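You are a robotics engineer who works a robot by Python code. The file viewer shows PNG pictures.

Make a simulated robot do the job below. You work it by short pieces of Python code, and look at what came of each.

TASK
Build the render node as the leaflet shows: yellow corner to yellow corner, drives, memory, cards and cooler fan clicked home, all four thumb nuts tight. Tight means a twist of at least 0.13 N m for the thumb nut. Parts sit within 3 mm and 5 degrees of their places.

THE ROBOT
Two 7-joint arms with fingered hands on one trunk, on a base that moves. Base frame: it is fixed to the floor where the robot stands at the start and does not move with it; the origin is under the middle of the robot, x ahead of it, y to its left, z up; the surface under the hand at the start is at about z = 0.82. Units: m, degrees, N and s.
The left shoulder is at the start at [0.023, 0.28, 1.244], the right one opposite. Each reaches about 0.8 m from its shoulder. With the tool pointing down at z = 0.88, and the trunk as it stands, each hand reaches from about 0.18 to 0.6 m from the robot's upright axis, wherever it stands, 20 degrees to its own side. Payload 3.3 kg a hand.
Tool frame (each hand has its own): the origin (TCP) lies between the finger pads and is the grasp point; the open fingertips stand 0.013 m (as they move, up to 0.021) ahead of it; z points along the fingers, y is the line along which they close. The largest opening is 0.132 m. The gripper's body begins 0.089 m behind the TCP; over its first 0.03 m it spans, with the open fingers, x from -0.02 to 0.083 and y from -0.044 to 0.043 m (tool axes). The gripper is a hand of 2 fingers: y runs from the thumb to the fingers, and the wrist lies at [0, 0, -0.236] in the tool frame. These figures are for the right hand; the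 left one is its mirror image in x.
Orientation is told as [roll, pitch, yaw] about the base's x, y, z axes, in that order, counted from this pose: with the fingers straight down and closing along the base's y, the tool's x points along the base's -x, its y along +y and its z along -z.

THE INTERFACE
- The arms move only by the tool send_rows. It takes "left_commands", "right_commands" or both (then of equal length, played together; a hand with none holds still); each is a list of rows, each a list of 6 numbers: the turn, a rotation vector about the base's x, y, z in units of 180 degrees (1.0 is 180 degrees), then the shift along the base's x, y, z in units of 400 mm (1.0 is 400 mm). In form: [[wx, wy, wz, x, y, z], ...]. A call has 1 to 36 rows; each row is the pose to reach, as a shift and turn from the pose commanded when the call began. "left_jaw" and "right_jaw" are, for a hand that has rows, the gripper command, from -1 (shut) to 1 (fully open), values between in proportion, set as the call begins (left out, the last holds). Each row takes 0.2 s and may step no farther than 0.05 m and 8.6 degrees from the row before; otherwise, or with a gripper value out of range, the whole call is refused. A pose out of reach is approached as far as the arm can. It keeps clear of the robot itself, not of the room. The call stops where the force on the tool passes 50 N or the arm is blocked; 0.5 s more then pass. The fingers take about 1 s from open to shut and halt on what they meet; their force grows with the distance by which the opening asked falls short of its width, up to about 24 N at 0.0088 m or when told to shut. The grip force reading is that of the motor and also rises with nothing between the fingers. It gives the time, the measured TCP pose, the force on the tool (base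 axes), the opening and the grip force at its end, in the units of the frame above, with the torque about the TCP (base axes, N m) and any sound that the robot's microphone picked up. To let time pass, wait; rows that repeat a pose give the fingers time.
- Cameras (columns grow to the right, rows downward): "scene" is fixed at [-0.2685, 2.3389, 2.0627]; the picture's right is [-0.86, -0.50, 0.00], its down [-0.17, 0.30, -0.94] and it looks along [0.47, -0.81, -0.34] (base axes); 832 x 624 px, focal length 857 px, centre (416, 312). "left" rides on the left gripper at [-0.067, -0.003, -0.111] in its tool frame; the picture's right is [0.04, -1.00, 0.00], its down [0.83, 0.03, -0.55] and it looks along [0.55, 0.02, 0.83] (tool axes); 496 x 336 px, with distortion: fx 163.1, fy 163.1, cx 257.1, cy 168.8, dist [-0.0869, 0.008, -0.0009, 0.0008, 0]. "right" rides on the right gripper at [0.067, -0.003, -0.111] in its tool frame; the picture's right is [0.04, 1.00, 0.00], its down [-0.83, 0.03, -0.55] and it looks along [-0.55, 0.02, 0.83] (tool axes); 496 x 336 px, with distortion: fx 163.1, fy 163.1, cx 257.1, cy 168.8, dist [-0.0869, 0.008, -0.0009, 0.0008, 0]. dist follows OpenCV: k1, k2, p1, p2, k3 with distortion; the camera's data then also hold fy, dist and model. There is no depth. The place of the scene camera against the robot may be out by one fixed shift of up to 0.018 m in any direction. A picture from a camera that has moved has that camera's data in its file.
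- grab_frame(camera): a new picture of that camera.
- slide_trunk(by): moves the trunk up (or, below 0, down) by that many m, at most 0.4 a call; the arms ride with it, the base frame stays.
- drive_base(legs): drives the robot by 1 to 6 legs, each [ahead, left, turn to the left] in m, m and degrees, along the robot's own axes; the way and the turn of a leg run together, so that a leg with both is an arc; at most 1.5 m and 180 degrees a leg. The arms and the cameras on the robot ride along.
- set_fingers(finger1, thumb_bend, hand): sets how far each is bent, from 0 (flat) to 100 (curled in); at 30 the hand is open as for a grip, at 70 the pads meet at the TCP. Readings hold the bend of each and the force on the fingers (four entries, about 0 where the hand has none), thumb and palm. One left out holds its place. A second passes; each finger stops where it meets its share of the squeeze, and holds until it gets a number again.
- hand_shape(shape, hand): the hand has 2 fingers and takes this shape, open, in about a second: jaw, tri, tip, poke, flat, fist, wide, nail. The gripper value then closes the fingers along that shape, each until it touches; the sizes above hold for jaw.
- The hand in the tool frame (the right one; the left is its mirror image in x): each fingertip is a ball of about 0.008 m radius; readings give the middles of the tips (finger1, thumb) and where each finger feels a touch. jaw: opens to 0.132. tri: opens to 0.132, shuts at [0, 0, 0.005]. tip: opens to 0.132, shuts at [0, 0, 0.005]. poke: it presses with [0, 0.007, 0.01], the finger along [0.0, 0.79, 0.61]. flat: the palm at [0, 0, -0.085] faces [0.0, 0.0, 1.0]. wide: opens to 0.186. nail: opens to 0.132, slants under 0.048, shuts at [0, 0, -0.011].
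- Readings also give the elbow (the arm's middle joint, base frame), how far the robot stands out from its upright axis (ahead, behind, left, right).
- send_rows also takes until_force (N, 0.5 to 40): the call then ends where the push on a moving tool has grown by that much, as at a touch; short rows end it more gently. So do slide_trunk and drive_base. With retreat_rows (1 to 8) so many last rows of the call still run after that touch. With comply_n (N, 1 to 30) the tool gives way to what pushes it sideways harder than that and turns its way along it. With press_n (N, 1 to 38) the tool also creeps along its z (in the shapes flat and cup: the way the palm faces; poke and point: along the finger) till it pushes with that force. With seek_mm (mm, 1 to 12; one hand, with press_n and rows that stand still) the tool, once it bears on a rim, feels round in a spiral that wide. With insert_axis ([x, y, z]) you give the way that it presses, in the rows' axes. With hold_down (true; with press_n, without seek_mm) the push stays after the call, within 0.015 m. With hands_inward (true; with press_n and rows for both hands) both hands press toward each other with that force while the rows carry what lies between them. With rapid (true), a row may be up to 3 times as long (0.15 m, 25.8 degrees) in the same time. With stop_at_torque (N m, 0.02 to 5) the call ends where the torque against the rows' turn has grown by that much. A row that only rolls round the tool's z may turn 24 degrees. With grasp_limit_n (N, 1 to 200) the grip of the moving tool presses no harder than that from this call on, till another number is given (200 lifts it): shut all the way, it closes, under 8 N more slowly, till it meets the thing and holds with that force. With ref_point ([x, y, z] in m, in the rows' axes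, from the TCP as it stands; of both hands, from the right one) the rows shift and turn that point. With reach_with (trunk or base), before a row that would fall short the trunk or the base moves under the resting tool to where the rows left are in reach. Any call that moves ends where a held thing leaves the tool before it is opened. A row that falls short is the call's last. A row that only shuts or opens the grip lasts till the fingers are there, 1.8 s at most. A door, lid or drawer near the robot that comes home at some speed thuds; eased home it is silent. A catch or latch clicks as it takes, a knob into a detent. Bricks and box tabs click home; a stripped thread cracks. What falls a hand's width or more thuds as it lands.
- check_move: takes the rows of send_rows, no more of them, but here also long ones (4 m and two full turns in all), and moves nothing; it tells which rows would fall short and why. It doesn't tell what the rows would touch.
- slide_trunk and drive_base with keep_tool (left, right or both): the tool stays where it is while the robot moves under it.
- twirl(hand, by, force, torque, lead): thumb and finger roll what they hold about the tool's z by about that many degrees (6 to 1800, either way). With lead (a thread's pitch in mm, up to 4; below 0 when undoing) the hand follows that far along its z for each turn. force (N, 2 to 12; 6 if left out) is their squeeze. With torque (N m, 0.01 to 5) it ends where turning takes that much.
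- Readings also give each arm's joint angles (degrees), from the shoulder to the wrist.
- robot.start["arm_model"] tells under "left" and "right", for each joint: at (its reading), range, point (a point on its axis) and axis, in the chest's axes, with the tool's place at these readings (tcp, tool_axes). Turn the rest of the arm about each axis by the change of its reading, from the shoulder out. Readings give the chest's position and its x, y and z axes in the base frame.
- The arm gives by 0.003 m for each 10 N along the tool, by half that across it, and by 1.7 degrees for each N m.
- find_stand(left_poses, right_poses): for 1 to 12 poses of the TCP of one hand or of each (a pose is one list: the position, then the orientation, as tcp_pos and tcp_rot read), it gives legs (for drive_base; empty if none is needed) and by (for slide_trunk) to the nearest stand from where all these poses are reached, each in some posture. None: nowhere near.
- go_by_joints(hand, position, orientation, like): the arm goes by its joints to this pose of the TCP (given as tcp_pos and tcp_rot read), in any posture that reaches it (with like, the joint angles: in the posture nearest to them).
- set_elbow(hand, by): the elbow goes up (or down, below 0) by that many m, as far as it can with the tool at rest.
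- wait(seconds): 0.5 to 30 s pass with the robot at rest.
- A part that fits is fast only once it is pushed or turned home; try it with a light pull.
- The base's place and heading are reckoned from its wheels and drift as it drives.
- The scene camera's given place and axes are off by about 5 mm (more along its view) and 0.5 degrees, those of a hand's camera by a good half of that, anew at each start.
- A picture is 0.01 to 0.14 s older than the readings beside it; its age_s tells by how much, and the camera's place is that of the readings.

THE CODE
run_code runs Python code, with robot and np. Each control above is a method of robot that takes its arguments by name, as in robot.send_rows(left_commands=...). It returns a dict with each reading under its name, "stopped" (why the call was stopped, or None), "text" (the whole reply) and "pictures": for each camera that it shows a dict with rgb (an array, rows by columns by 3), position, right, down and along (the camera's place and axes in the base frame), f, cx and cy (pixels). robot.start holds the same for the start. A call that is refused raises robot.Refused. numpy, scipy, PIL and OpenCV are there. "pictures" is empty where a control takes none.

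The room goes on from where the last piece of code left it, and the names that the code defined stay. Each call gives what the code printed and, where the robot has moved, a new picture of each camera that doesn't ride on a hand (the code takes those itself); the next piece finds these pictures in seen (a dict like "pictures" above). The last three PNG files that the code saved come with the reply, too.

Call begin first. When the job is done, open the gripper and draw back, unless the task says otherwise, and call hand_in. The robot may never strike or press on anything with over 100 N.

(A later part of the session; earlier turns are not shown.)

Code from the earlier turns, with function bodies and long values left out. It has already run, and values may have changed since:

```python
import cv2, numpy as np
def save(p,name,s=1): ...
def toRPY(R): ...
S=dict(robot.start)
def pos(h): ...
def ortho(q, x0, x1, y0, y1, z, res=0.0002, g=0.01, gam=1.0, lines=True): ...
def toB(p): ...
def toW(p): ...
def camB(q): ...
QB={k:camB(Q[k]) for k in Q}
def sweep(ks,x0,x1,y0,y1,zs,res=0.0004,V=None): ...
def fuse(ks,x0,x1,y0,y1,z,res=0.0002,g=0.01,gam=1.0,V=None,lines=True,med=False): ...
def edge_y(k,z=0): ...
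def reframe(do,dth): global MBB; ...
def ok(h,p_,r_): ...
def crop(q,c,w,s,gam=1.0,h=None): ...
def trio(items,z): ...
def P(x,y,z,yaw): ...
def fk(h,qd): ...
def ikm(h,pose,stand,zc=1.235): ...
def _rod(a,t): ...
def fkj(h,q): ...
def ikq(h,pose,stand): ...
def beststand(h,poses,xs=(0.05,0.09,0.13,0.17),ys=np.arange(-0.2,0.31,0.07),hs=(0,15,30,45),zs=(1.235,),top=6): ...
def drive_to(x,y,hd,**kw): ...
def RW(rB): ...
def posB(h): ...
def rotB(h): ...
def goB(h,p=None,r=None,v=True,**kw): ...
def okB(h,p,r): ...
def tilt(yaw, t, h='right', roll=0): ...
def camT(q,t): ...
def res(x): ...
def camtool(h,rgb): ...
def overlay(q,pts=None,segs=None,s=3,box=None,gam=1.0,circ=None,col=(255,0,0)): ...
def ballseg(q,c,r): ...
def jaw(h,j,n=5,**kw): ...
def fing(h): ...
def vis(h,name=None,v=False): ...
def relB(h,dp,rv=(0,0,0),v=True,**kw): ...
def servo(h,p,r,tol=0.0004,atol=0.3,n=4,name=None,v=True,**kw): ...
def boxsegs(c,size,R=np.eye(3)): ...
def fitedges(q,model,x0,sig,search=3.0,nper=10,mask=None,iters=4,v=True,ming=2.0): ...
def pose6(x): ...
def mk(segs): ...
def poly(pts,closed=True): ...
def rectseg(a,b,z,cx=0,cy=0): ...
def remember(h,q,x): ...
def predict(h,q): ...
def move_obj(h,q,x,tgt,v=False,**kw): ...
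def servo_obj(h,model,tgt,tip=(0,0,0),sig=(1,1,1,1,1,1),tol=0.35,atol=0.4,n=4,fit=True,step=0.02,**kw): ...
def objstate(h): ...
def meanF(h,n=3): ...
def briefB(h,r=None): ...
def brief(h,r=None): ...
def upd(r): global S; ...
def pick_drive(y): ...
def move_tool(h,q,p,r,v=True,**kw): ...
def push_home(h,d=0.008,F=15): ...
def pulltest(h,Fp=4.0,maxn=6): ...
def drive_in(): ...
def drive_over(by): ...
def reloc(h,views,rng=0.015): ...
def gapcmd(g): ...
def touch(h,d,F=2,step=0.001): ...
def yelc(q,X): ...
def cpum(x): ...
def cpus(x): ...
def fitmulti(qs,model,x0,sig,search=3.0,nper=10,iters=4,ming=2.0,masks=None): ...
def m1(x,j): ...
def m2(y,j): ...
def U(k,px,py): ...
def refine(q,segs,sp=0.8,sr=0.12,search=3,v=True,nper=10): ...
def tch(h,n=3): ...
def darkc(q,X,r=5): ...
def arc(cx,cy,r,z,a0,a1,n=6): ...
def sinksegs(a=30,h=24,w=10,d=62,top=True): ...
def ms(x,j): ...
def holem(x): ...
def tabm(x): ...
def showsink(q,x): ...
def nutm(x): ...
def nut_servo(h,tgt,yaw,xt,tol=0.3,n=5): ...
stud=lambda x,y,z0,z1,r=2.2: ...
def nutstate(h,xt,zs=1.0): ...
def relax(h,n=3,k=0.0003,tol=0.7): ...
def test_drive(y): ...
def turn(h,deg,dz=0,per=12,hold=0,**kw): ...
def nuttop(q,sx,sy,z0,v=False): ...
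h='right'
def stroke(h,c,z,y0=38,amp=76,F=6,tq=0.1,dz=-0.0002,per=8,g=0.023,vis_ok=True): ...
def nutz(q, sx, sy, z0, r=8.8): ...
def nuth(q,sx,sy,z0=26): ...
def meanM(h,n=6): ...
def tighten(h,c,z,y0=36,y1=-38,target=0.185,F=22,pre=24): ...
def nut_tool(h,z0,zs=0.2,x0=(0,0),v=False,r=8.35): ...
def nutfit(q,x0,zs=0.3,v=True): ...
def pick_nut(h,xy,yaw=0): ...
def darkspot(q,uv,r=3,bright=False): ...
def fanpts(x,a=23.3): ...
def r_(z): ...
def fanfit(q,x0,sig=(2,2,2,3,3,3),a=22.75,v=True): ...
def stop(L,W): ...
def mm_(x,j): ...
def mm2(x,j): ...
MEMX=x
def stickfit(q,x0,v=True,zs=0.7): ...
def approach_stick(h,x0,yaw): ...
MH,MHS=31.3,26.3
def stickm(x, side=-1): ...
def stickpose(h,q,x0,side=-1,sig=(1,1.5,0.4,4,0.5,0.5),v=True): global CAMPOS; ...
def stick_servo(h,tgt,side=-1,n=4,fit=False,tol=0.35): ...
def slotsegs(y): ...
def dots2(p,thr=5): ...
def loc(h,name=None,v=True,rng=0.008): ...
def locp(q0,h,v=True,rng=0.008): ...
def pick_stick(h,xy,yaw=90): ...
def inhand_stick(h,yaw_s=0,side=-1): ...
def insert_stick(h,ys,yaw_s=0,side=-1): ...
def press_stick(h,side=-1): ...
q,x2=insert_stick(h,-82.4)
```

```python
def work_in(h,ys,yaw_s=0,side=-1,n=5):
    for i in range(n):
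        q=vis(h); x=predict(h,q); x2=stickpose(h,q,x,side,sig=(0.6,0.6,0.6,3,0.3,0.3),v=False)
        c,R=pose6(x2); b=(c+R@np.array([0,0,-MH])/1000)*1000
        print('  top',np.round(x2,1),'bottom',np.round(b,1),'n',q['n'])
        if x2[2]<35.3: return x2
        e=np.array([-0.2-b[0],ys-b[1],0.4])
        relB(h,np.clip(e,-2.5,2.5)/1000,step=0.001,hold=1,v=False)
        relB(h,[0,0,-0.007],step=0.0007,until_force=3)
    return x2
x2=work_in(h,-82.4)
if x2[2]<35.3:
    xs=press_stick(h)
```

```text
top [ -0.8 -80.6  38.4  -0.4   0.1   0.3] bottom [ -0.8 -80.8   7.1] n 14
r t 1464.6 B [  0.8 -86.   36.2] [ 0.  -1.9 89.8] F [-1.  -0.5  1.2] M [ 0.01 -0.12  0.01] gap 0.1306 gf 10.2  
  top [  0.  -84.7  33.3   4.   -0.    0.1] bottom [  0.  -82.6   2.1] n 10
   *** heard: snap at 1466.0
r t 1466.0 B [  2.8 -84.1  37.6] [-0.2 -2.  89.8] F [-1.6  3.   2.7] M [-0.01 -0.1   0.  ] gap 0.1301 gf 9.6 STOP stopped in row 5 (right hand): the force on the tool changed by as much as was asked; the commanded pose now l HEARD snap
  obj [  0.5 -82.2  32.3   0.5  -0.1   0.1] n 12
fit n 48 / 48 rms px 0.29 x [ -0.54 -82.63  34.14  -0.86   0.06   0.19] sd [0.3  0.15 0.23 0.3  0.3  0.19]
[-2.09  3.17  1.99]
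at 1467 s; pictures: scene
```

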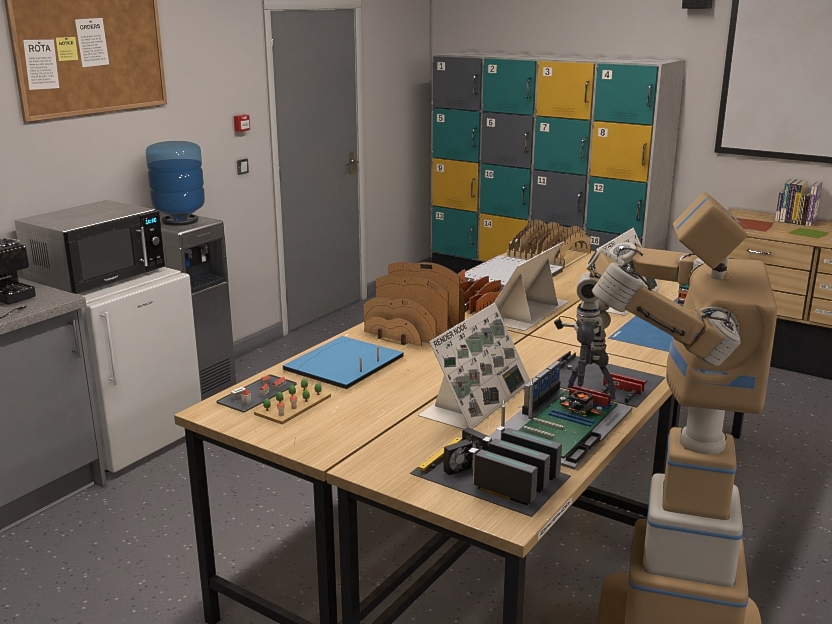

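```python
def leave_stick(h):
    jaw(h,0.6,n=5); briefB(h)
    relB(h,[0,0,0.03],step=0.006,until_force=3)
    relB(h,[0,0,0.04],step=0.02)
leave_stick(h)
goB(h,np.array([-44,-272,100])/1000,[0,0,90],step=0.03)
def approach_stick(h,x0,yaw):
    q=vis(h); x=stickfit(q,x0)
    move_tool(h,q,np.array([x[0],x[1],x[2]-0.8])/1000,[0,0,yaw+x[3]],step=0.004,until_force=3)
    for i in range(5):
        q=vis(h); x=stickfit(q,x,v=False); e=x[:3]-q['tp']*1000; ea=(x[3]+yaw-toRPY(q['tR'])[2]+180)%360-180; print('  err',np.round(e,2),round(ea,2))
        if abs(e[0])<1 and abs(e[1])<0.6 and abs(e[2]-0.8)<1 and abs(ea)<0.4: break
        if i<4: move_tool(h,q,np.array([x[0],x[1],x[2]-0.8])/1000,[0,0,yaw+x[3]],step=0.004,hold=1,v=False)
    assert abs(e[1])<1.3
    return q,x
pick_stick(h,(MEMX[10],MEMX[14]))
goB(h,np.array([-20,-170,110])/1000,[0,0,90],step=0.015)
q,x=inhand_stick(h)
```

```text
r t 1469.8 B [  3.  -83.6  37.9] [ 0.1 -1.9 89.8] F [-0.4  0.1  0.4] M [-0.02 -0.01  0.01] gap 0.1498 gf 0.1  
r t 1471.3 B [  1.8 -85.8  66.6] [ 0.1 -1.9 89.8] F [ 0.8  0.3 -0.1] M [-0.    0.01 -0.02] gap 0.1498 gf 0.0  
r t 1472.2 B [  1.  -86.3 104.9] [ 0.  -1.9 89.8] F [-0.  -1.  -0.9] M [ 0.01 -0.01  0.01] gap 0.1498 gf 0.1  
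r t 1474.2 B [ -42.7 -270.7  102. ] [-0.  -0.1 90. ] F [ 0.  -0.5  0.1] M [0. 0. 0.] gap 0.1498 gf 0.0  
r t 1476.0 B [ -41.6 -271.2   68.7] [ 0.  0. 90.] F [-0.2  0.2 -0.2] M [ 0.02  0.   -0.03] gap 0.1477 gf 0.0  
r t 1478.3 B [ -45.1 -271.9   42.6] [ 0.  0. 90.] F [ 0.7 -0.3  0.8] M [-0.03 -0.   -0.03] gap 0.1477 gf 0.0  
fit n 32 / 32 rms px 0.25 x [ -45.17 -271.01   23.14    0.15] sd [0.09 0.13 0.17 0.15]
r t 1479.8 B [ -45.1 -270.9   22.1] [-0.1 -0.1 90.5] F [-0.1 -0.7  0. ] M [ 0.02 -0.01  0.  ] gap 0.1477 gf 0.1  
  err [-0.18 -0.62  1.51] -0.49
  err [0.54 0.17 0.67] 0.05
t 1484.1 touch [[0.1, 66.0, -0.2], [-0.1, -68.1, -1.5]] gap 0.1288 ff [10.4, 0.1, 0.0, 0.0, 10.8, 0.1] tips [[-0.5, 71.5, 5.0], [-0.4, -72.9, 4.5]]
r t 1484.1 B [ -45.  -271.    23.1] [ 0.  -0.1 89.7] F [-0.3 -0.2  1.6] M [ 0.02 -0.07  0.  ] gap 0.1288 gf 9.8  
r t 1486.2 B [ -45.9 -272.    38.1] [ 0.1 -0.1 89.7] F [-1.8 -0.3 -0.3] M [-0.03  0.04  0.03] gap 0.1288 gf 9.7  
r t 1488.0 B [ -46.3 -270.9   74. ] [ 0.3 -0.2 89.8] F [ 0.6 -0.6 -1.4] M [-0.03  0.02 -0.01] gap 0.1288 gf 9.8  
t 1489.0 touch [[-0.4, 66.0, 0.4], [-0.0, -68.0, -0.6]] gap 0.1288 ff [10.6, 0.1, 0.1, 0.0, 10.2, 0.1] tips [[-0.5, 71.5, 5.0], [0.0, -74.0, 4.6]]
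r t 1491.5 B [ -19.4 -170.   108. ] [-0.5  0.2 89.8] F [-0.   0.1  0.4] M [0.02 0.01 0.  ] gap 0.128 gf 9.6  
fit n 48 / 48 rms px 0.42 x [ -19.56 -168.43  104.57   -3.99   -0.18    0.18] sd [0.38 0.17 0.28 0.27 0.42 0.23]
fit n 48 / 48 rms px 0.42 x [ -19.63 -168.41  104.53   -4.01   -0.27    0.14] sd [0.36 0.17 0.27 0.28 0.39 0.22]
 in hand [ 0.11  2.59 -3.54]
at 1492 s; pictures: scene, a.png
```

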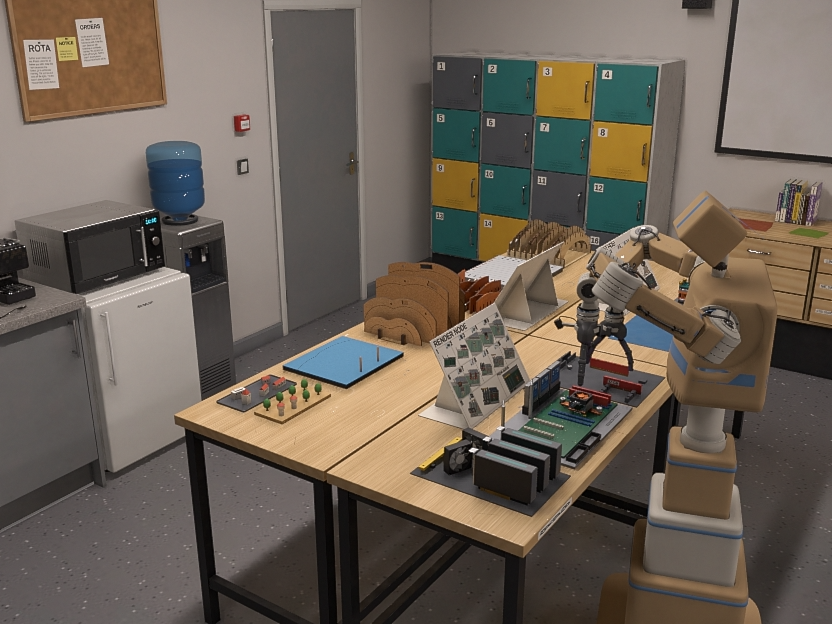

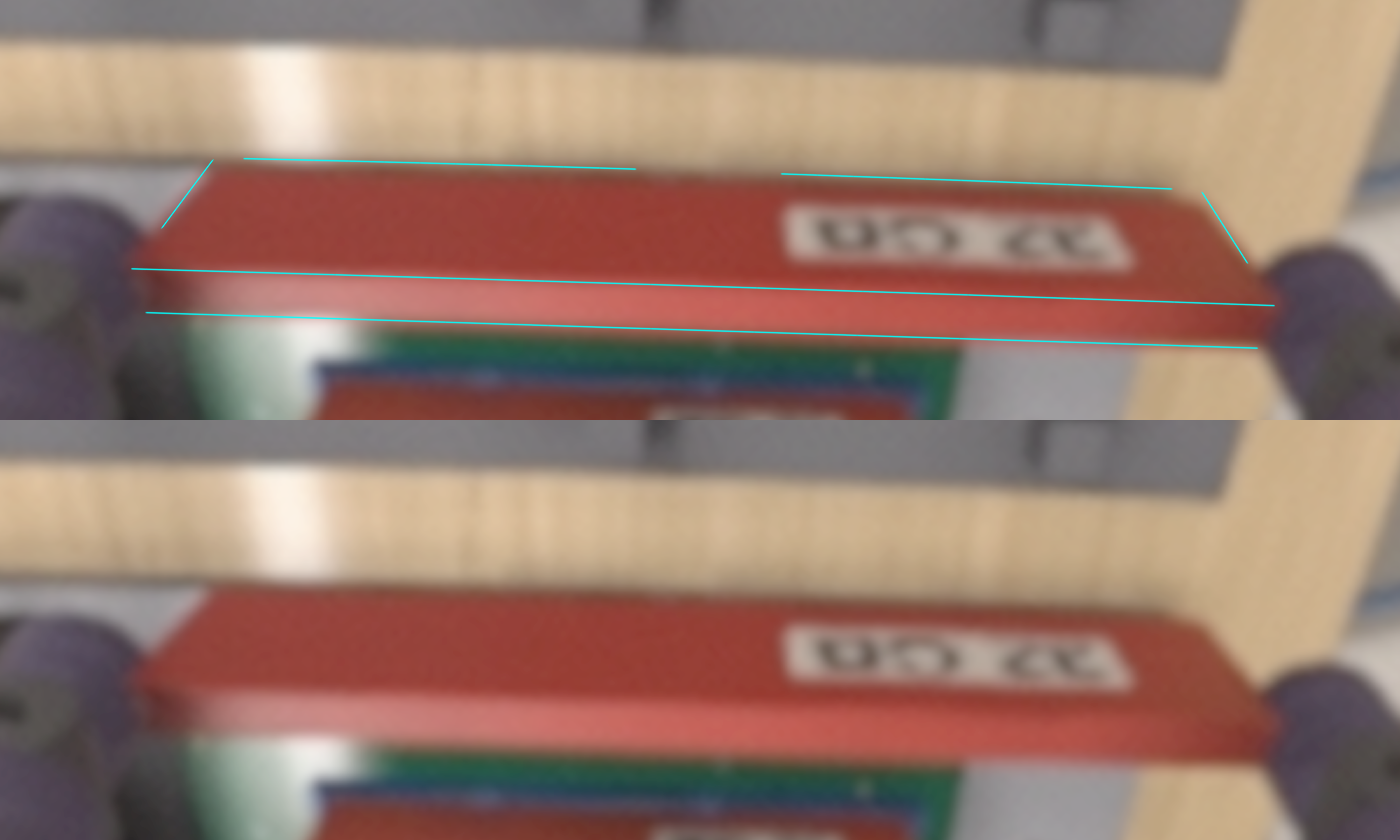

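```python
goB(h,np.array([0,82,105])/1000,[0,0,90],step=0.015); tch(h,2)
goB(h,np.array([0,100,85])/1000,[0,0,90],step=0.015)
q,x=inhand_stick(h); print(q['n'])
save(q,'b.png',2)
```

```text
r t 1496.1 B [  0.8  80.5 107.5] [-0.  -0.1 90.2] F [-0.2  0.3 -0.7] M [0.01 0.   0.  ] gap 0.1285 gf 9.6  
t 1497.1 touch [[0.2, 66.0, 0.4], [-0.5, -67.0, 0.3]] gap 0.1285 ff [10.0, 0.0, 0.0, 0.1, 9.9, 0.0] tips [[-0.5, 71.5, 5.0], [0.2, -74.4, 4.9]]
r t 1497.9 B [-1.3 97.9 84.6] [ 0.1  0.  90.3] F [-0.1  0.3 -0.1] M [ 0.02  0.   -0.02] gap 0.1285 gf 10.1  
fit n 47 / 48 rms px 0.34 x [ -0.1  100.7   81.86  -1.39   0.91   0.78] sd [0.58 0.14 0.22 0.26 0.66 0.36]
fit n 47 / 48 rms px 0.32 x [  0.36 100.69  81.85  -1.37   1.41   1.07] sd [0.46 0.13 0.21 0.26 0.52 0.28]
 in hand [ 1.05  1.69 -2.55]
31
at 1498 s; pictures: scene, a.png, b.png
```

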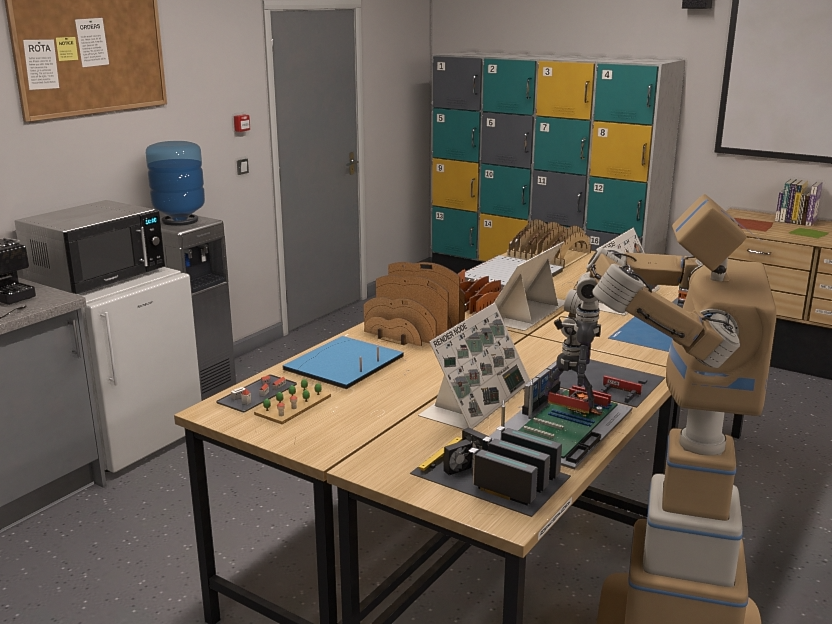

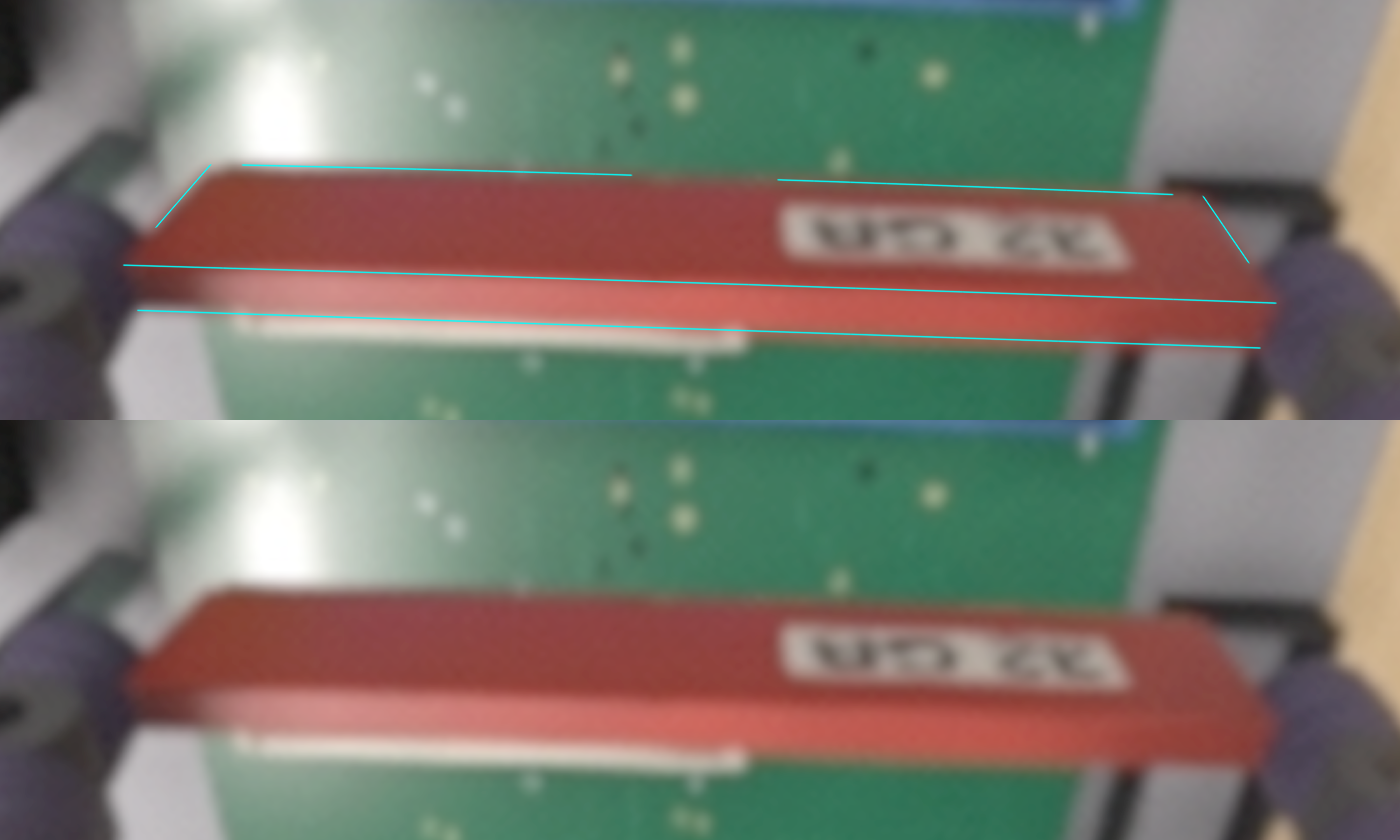

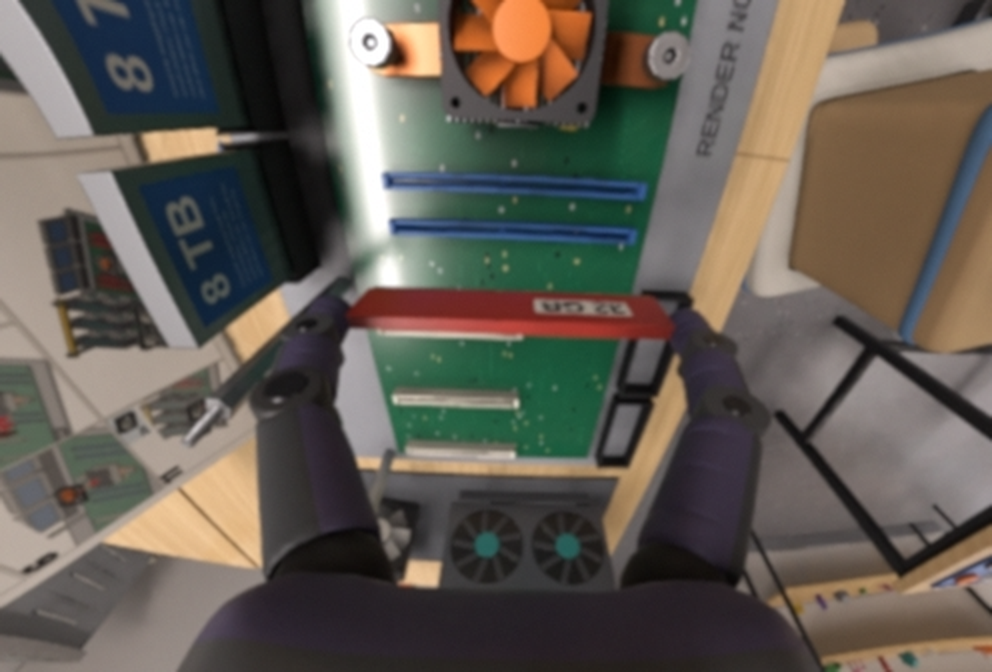

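```python
x=stickpose(h,q,list(q['tp']*1000+[0.3,1.7,-2.8])+[-1.4,0,0.2],sig=(0.5,1.5,0.3,5,0.08,0.5)); remember(h,q,x); print(x[:3]-q['tp']*1000)
ims=[ortho(q,-0.08,0.08,0.048,0.092,0.007,res=0.00016,g=0.01,gam=0.7,lines=False)]
for k in ['sinktop1','cl0','cl1','cl9']:
    if k in QB: ims.append(ortho(QB[k],-0.08,0.08,0.048,0.092,0.007,res=0.00016,g=0.01,gam=0.7,lines=False))
save(np.hstack(ims),'b.png')
```

```text
fit n 47 / 48 rms px 0.38 x [ -0.81 100.82  81.64  -1.48   0.03   0.35] sd [0.18 0.13 0.19 0.27 0.09 0.11]
[-0.1112  1.8273 -2.7602]
at 1498 s; pictures: b.png
```

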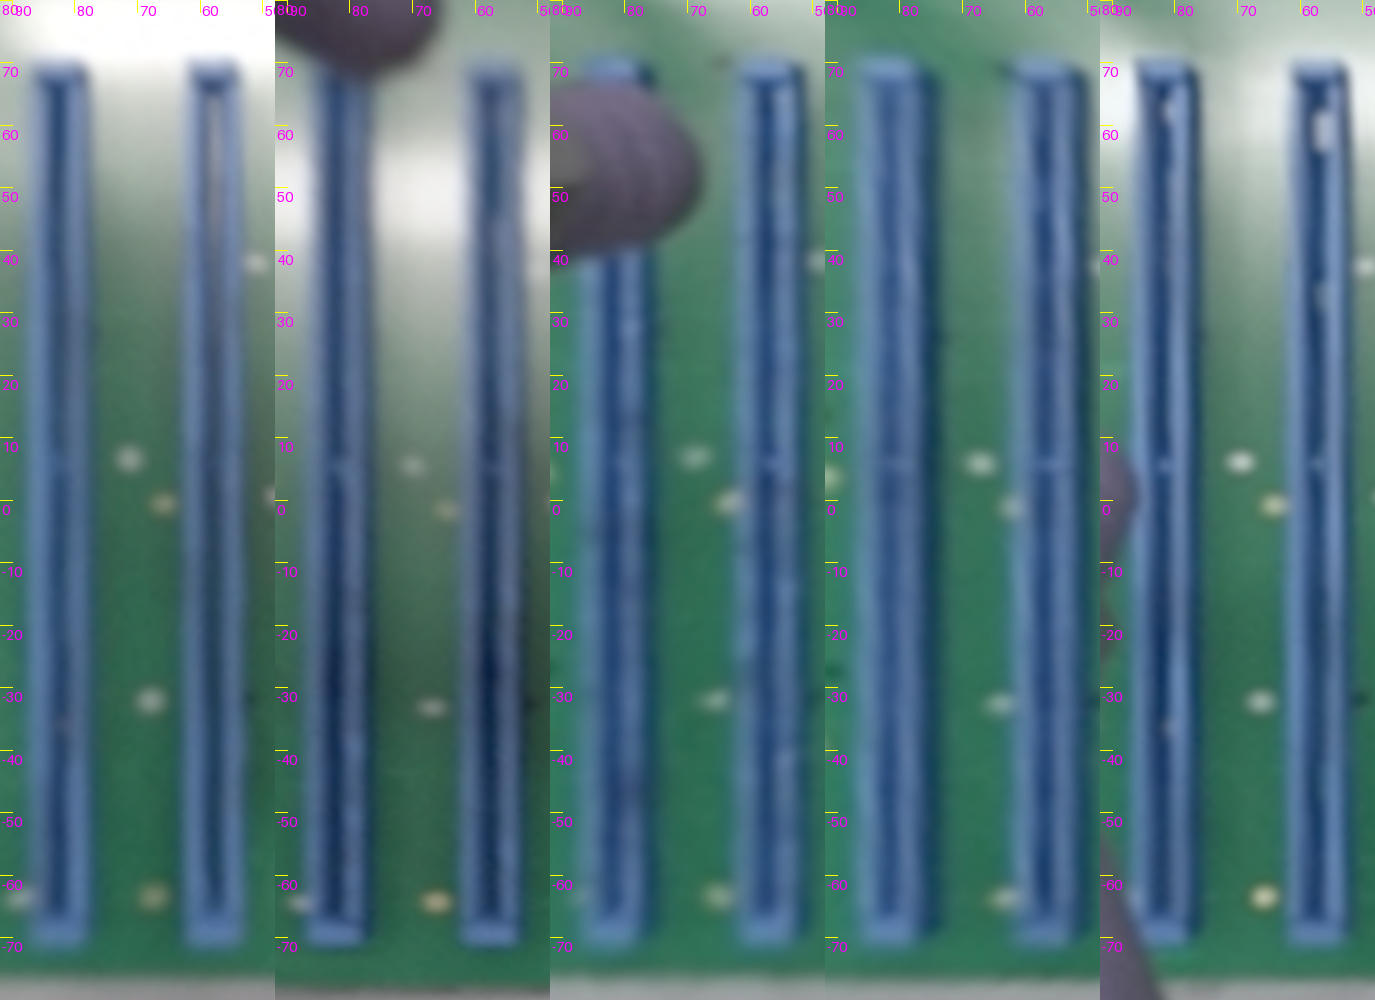

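```python
q,x2=insert_stick(h,82.4)
x2=work_in(h,82.4)
if x2[2]<35.3:
    xs=press_stick(h)
```

```text
n 30 tip err [  0.61 -17.41 -26.66] ang [ 1.46 -0.03 -0.33]
 n 30 tip err [1.44 0.66 0.75] ang [ 0.38 -0.03 -0.07]
 n 29 tip err [-0.62 -0.64 -0.04] ang [-0.25 -0.05 -0.06]
 n 29 tip err [ -0.61  -0.61 -12.04] ang [-0.26 -0.03 -0.05]
 n 34 tip err [-0.99 -0.35 -0.08] ang [-0.12 -0.07  0.49]
 n 33 tip err [ 0.6  -0.22 -0.11] ang [-0.12 -0.13 -0.04]
 n 33 tip err [ 0.57 -0.18 -0.08] ang [-0.11 -0.11 -0.02]
r t 1505.8 B [-0.3 80.1 36.5] [-0.  -1.4 89.9] F [-1.4  0.1  0.4] M [-0.03 -0.12  0.01] gap 0.1294 gf 10.4 STOP stopped in row 16 (right hand): the force on the tool changed by as much as was asked; the commanded pose now  
  obj [-0.7 82.2 33.1  0.  -0.2 -0. ] n 39
fit n 40 / 48 rms px 0.39 x [-0.14 81.55 33.86  2.99 -0.18 -0.14] sd [0.3  0.22 0.36 0.54 0.26 0.2 ]
[ 0.3  -0.09  0.98]
  top [-0.5 81.4 33.8  3.1 -0.2 -0.1] bottom [-0.3 83.1  2.6] n 41
   *** heard: snap at 1508.7
r t 1508.7 B [ 0.6 82.7 37.4] [-0.4 -1.3 89.8] F [-1.6  2.8  1.3] M [ 0.01 -0.14 -0.04] gap 0.1299 gf 10.1 STOP stopped in row 8 (right hand): the force on the tool changed by as much as was asked; the commanded pose now l HEARD snap
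  obj [-1.  84.5 32.9  0.  -0.5  0.1] n 37
fit n 47 / 48 rms px 0.3 x [-0.8  84.22 33.7  -1.36 -0.35 -0.02] sd [0.26 0.16 0.25 0.27 0.27 0.17]
[-2.1   1.78  1.01]
at 1509 s; pictures: scene, a.png
```

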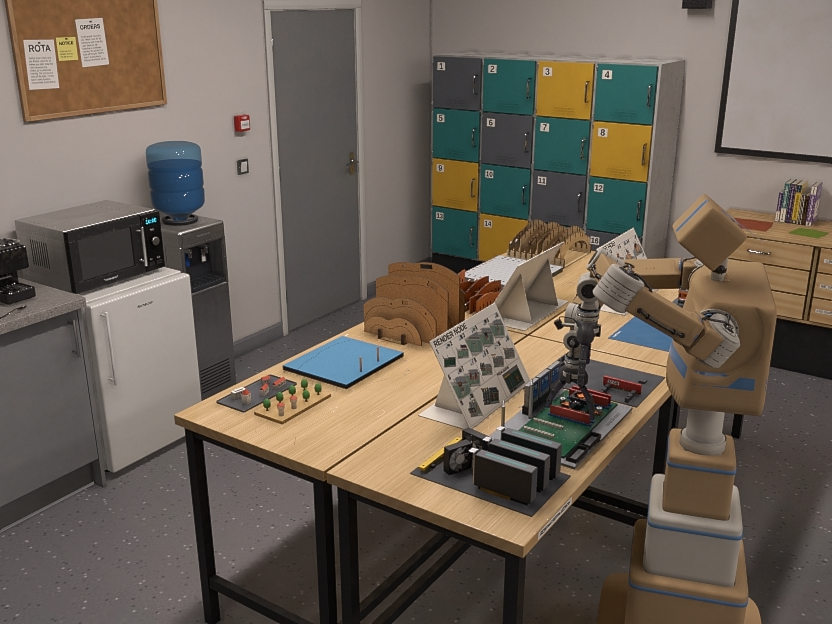

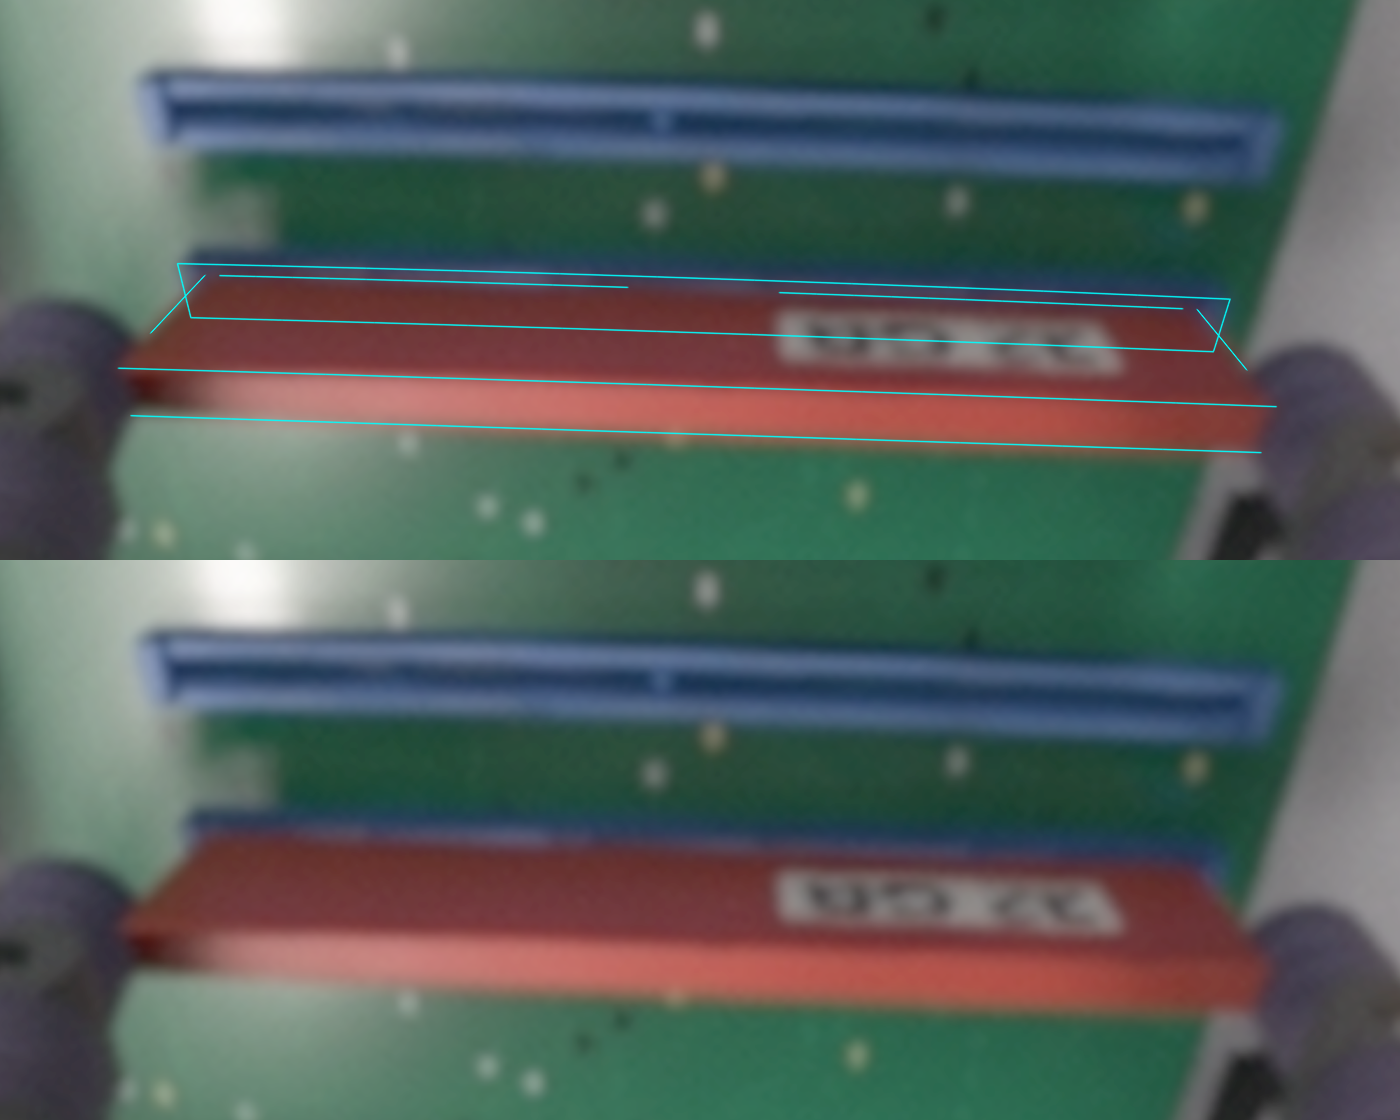

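```python
leave_stick(h)
goB(h,np.array([-44,-239,110])/1000,[0,0,90],step=0.03)
def chkpath(h,way):
    # way: list of (pB mm, yaw) ; yaw unwrapped relative to current
    rows=[]; p0=pos(h); y0=toRPY(rotB(h))[2]
    pp,yy=p0,0
    for p,dy in way:
        p1=toW(np.array(p)/1000); n=int(max(1,np.ceil(np.linalg.norm(p1-pp)/0.08),np.ceil(abs(dy-yy)/20)))
        for i in range(1,n+1):
            rows.append([0,0,float((yy+(dy-yy)*i/n)/180)]+[float(a) for a in (pp+(p1-pp)*i/n-p0)/0.4])
        pp,yy=p1,dy
    c=robot.check_move(**{h+'_commands':rows}); print(len(rows),c['text'][:330])
chkpath(h,[([-44,-239,110],180),([-44,-239,22],180)])
chkpath(h,[([-44,-239,110],186),([-44,-239,22],186)])
chkpath(h,[([-44,-239,110],90),([0,58,110],180),([0,58,35],180)])
chkpath(h,[([-44,-239,110],90),([0,58,110],186),([0,58,35],186)])
```

```text
r t 1511.5 B [ 1.4 81.8 37.1] [-0.2 -1.3 89.9] F [ 0.3 -0.2  0.5] M [-0.04 -0.03  0.  ] gap 0.1464 gf 0.1  
r t 1513.2 B [-0.5 79.9 64.4] [-0.2 -1.3 89.9] F [0.4 0.1 0.3] M [-0.01 -0.01 -0.02] gap 0.1464 gf 0.0  
r t 1514.1 B [ -0.3  79.4 104.1] [-0.3 -1.4 89.9] F [-0.8  0.1  0.2] M [ 0.01 -0.02  0.04] gap 0.1464 gf 0.0  
r t 1517.5 B [ -42.9 -240.7  111. ] [ 0.2  0.2 90. ] F [ 0.6 -0.5  0.7] M [ 0.01 -0.01  0.03] gap 0.1464 gf 0.2  
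11 right hand would fall short: row 9, 10, 11 (row 9: joint 3, 7 at its end (1 is at the shoulder); short by 0.002 m and 14.0 degrees; another posture of the arm reaches the last pose; with reach_with the robot looks for a place from which the rows are in reach)
right fingertips at the last pose, as now bent (base frame): [[0.519, 
12 right hand would fall short: row 10, 11, 12 (row 10: joint 7 at its end (1 is at the shoulder); short by 0.001 m and 20.0 degrees; another posture of the arm reaches the last pose; with reach_with the robot looks for a place from which the rows are in reach)
right fingertips at the last pose, as now bent (base frame): [[0.52, -0
11 every row is in reach
right fingertips at the last pose, as now bent (base frame): [[0.582, 0.016, 0.874], [0.416, 0.026, 0.874]]
11 every row is in reach
right fingertips at the last pose, as now bent (base frame): [[0.582, 0.025, 0.874], [0.416, 0.017, 0.874]]
at 1518 s; pictures: scene
```

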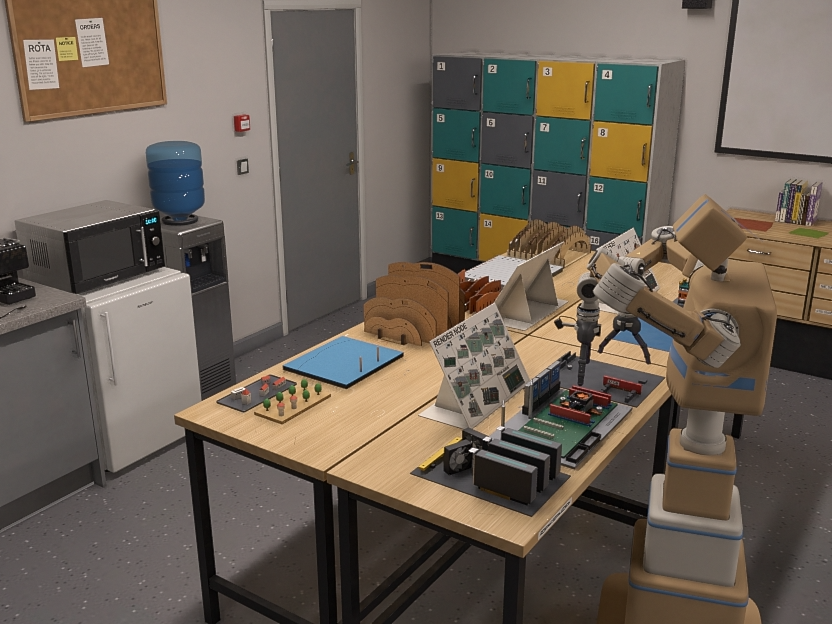

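```python
pick_stick(h,(MEMX[9],MEMX[13]))
goB(h,np.array([-30,-200,115])/1000,[0,0,90],step=0.015)
goB(h,np.array([-20,-100,125])/1000,[0,0,175],step=0.015,astep=5)
goB(h,np.array([0,58,115])/1000,[0,0,260],step=0.015,astep=5); tch(h,2)
goB(h,np.array([0,58,95])/1000,[0,0,270],step=0.015,astep=5)
q=vis(h)
x=stickpose(h,q,list(q['tp']*1000+[0,-1.2,-2.5])+[0,0,180],sig=(0.6,1.5,0.3,5,0.1,0.5))
x=stickpose(h,q,np.r_[x[:2],q['tp'][2]*1000-2.5,x[3:]],sig=(0.6,1.5,0.3,5,0.1,0.5)); remember(h,q,x); print(x[:3]-q['tp']*1000,q['n'])
save(np.vstack([overlay(q,segs=stickm(x),s=7,box=(155,120,200,60),gam=0.7,col=(0,255,255)),overlay(q,s=7,box=(155,120,200,60),gam=0.7)]),'a.png')
save(q,'b.png',2)
```

```text
r t 1519.5 B [ -45.9 -239.6   68.2] [ 0.   0.  90.5] F [-0.1 -0.   0.2] M [ 0.02  0.02 -0.01] gap 0.1526 gf 0.1  
r t 1521.2 B [ -43.3 -237.6   42.9] [ 0.1 -0.2 90. ] F [-0.4  0.9  0.2] M [-0.02 -0.    0.  ] gap 0.1526 gf 0.2  
fit n 32 / 32 rms px 0.28 x [ -46.05 -237.94   23.04    0.11] sd [0.09 0.12 0.16 0.14]
r t 1522.7 B [ -46.1 -237.5   23.6] [ 0.   0.  89.9] F [0.6 0.  0.1] M [ 0.02 -0.02 -0.02] gap 0.1526 gf 0.0  
  err [ 0.69 -1.14  0.29] 0.06
  err [0.02 0.34 1.09] 0.19
t 1527.2 touch [[0.3, 66.8, -2.2], [0.4, -67.5, -2.2]] gap 0.1283 ff [11.2, 0.0, 0.0, 0.0, 11.4, 0.1] tips [[0.3, 72.6, 5.4], [-0.4, -73.6, 5.1]]
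r t 1527.2 B [ -45.4 -238.7   21.8] [ 0.  -0.1 89.9] F [-0.1 -0.8  1.4] M [-0.03 -0.01 -0.05] gap 0.1283 gf 10.0  
r t 1529.3 B [ -45.8 -239.1   40.2] [ 0.  -0.1 89.9] F [-0.6  0.2 -0.4] M [0.04 0.01 0.  ] gap 0.1283 gf 9.7  
r t 1531.2 B [ -44.2 -238.1   73.1] [-0.3  0.2 89.9] F [-0.  -0.8 -0.5] M [ 0.   -0.03  0.  ] gap 0.1283 gf 10.1  
t 1532.2 touch [[0.0, 67.0, -0.9], [0.2, -67.4, -1.2]] gap 0.1283 ff [11.3, 0.0, 0.1, 0.1, 11.1, 0.1] tips [[0.3, 72.6, 5.4], [-0.4, -73.6, 5.1]]
r t 1533.5 B [ -30.7 -201.2  111.5] [ 0.1 -0.2 90. ] F [-0.   0.6 -0.3] M [-0.02  0.04  0.  ] gap 0.1283 gf 10.0  
r t 1537.5 B [-20.6 -98.3 127.2] [ -0.2   0.  174.8] F [-0.5 -0.1 -1.1] M [-0.02 -0.01  0.01] gap 0.1283 gf 10.1  
r t 1542.1 B [ -0.8  57.6 116.1] [  -0.1    0.3 -100.1] F [-0.7 -0.2 -0.5] M [-0.03  0.01  0.02] gap 0.1283 gf 10.1  
t 1543.1 touch [[-0.7, 67.0, -1.2], [0.0, -67.5, -1.3]] gap 0.1283 ff [11.0, 0.1, 0.0, 0.0, 11.0, 0.1] tips [[0.3, 72.6, 5.4], [-0.4, -73.6, 5.1]]
r t 1544.2 B [ 1.3 56.9 93.2] [  0.2   0.  -89.7] F [ 0.3  0.1 -0.9] M [0.03 0.01 0.03] gap 0.1283 gf 10.1  
fit n 48 / 48 rms px 0.24 x [  1.04  55.24  91.45  -5.25   0.   180.35] sd [0.17 0.15 0.23 0.25 0.1  0.11]
fit n 48 / 48 rms px 0.24 x [  1.05  55.24  91.44  -5.26   0.   180.35] sd [0.16 0.15 0.23 0.25 0.1  0.11]
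[ 0.5795 -1.3947 -1.3646] 24
at 1544 s; pictures: scene, a.png, b.png
```

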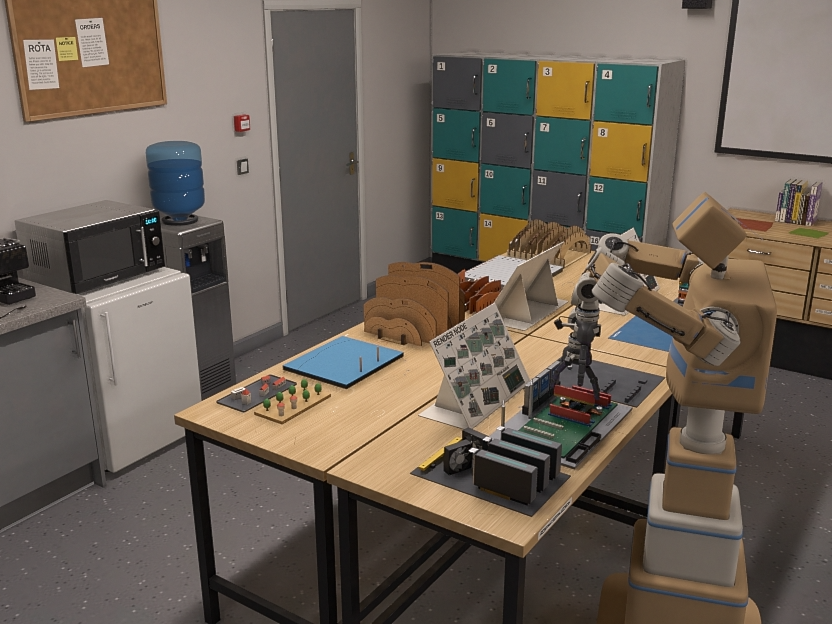

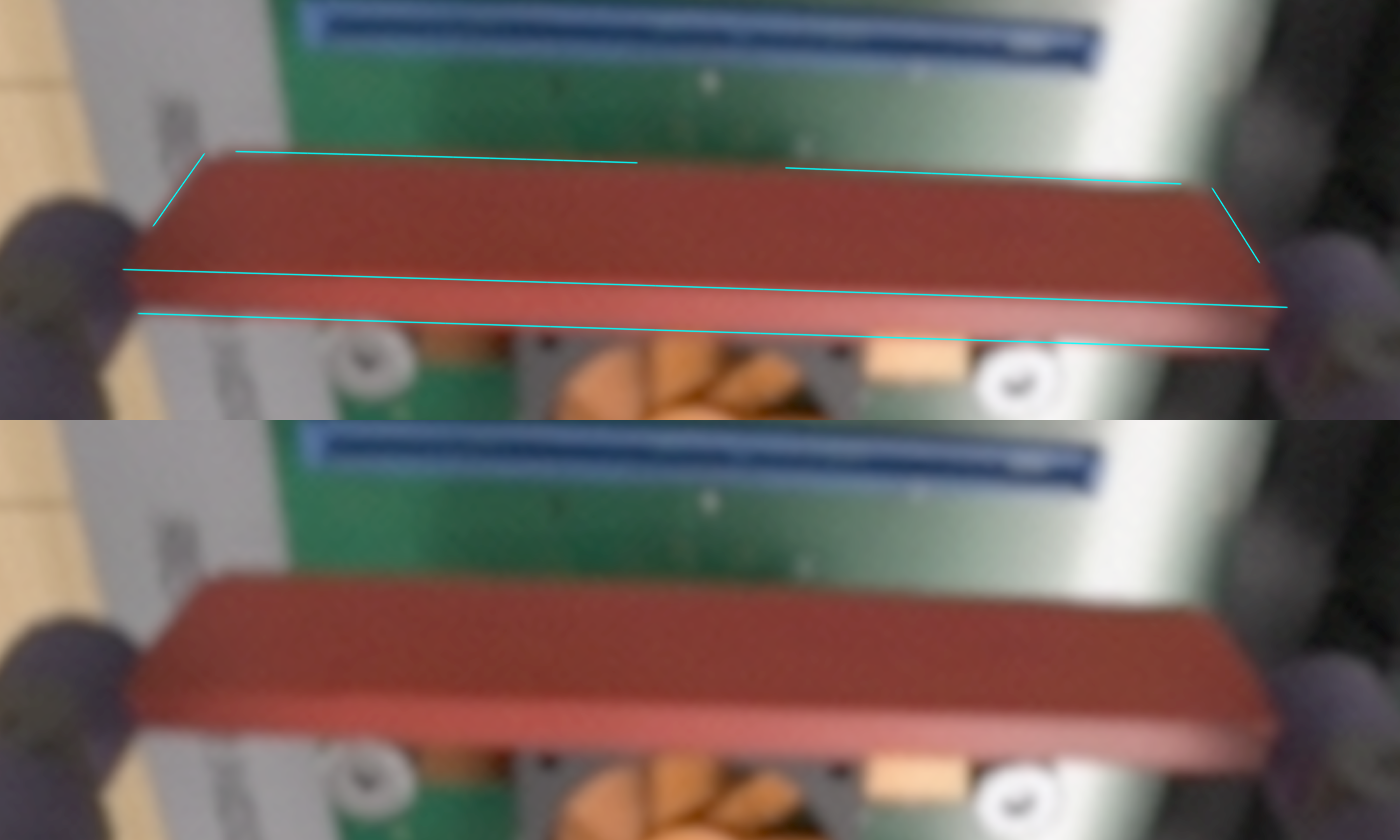

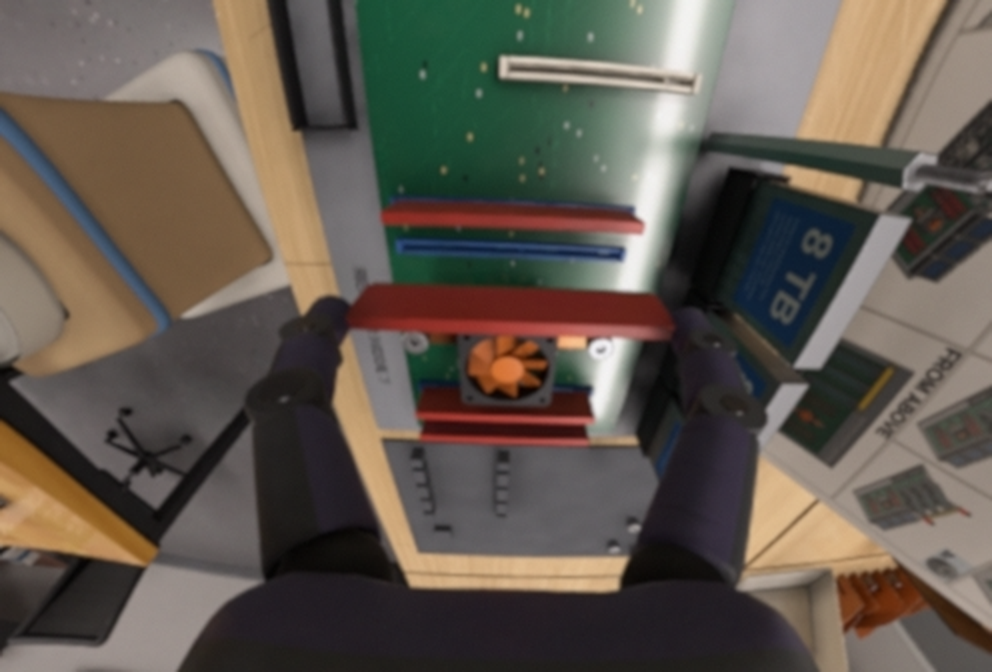

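```python
q,x2=insert_stick(h,57.5,yaw_s=180)
x2=work_in(h,57.7,yaw_s=180)
if x2[2]<35.3:
    xs=press_stick(h)
```

```text
n 24 tip err [ -1.22  -0.39 -36.55] ang [-5.27 -0.   -0.36]
 n 24 tip err [ 0.17 -2.63 -2.68] ang [ 0.15 -0.17 -0.07]
 n 24 tip err [0.12 0.73 1.17] ang [-0.05 -0.03 -0.08]
 n 24 tip err [  0.12   0.71 -10.91] ang [-0.   -0.05 -0.06]
 n 27 tip err [0.34 0.93 0.51] ang [ 0.05 -0.17 -0.05]
 n 24 tip err [-0.69 -0.42  0.02] ang [-0.26  0.26  0.48]
 n 26 tip err [ 0.23 -0.4  -0.64] ang [ 0.08 -0.25 -0.02]
r t 1551.4 B [ 0.5 59.1 34.9] [  0.   -5.5 -90. ] F [-0.4  0.4  2.2] M [-0.01 -0.05 -0.02] gap 0.1283 gf 9.8 STOP stopped in row 16 (right hand): the force on the tool changed by as much as was asked; the commanded pose now  
  obj [  0.5  58.   33.2   0.2  -0.2 180. ] n 25
fit n 45 / 48 rms px 0.41 x [  0.17  56.69  31.65  -4.44  -0.28 179.98] sd [0.27 0.26 0.35 0.35 0.25 0.17]
[0.67 0.38 1.24]
  top [  -0.2   57.    31.9   -4.    -0.3 -180. ] bottom [-0.4 59.2  0.7] n 24
   *** heard: snap at 1554.1
r t 1554.1 B [-0.9 57.4 35.6] [  0.   -5.5 -89.9] F [-1.6 -0.1  2.1] M [0.01 0.02 0.05] gap 0.1282 gf 9.4 STOP stopped in row 7 (right hand): the force on the tool changed by as much as was asked; the commanded pose now l HEARD snap
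  obj [   0.2   56.7   33.2    0.2   -0.3 -180. ] n 24
fit n 39 / 48 rms px 0.22 x [  -0.14   56.88   34.22   -0.24   -0.31 -179.87] sd [0.26 0.16 0.22 0.39 0.24 0.19]
[-1.14 -2.42  2.15]
at 1555 s; pictures: scene, a.png
```

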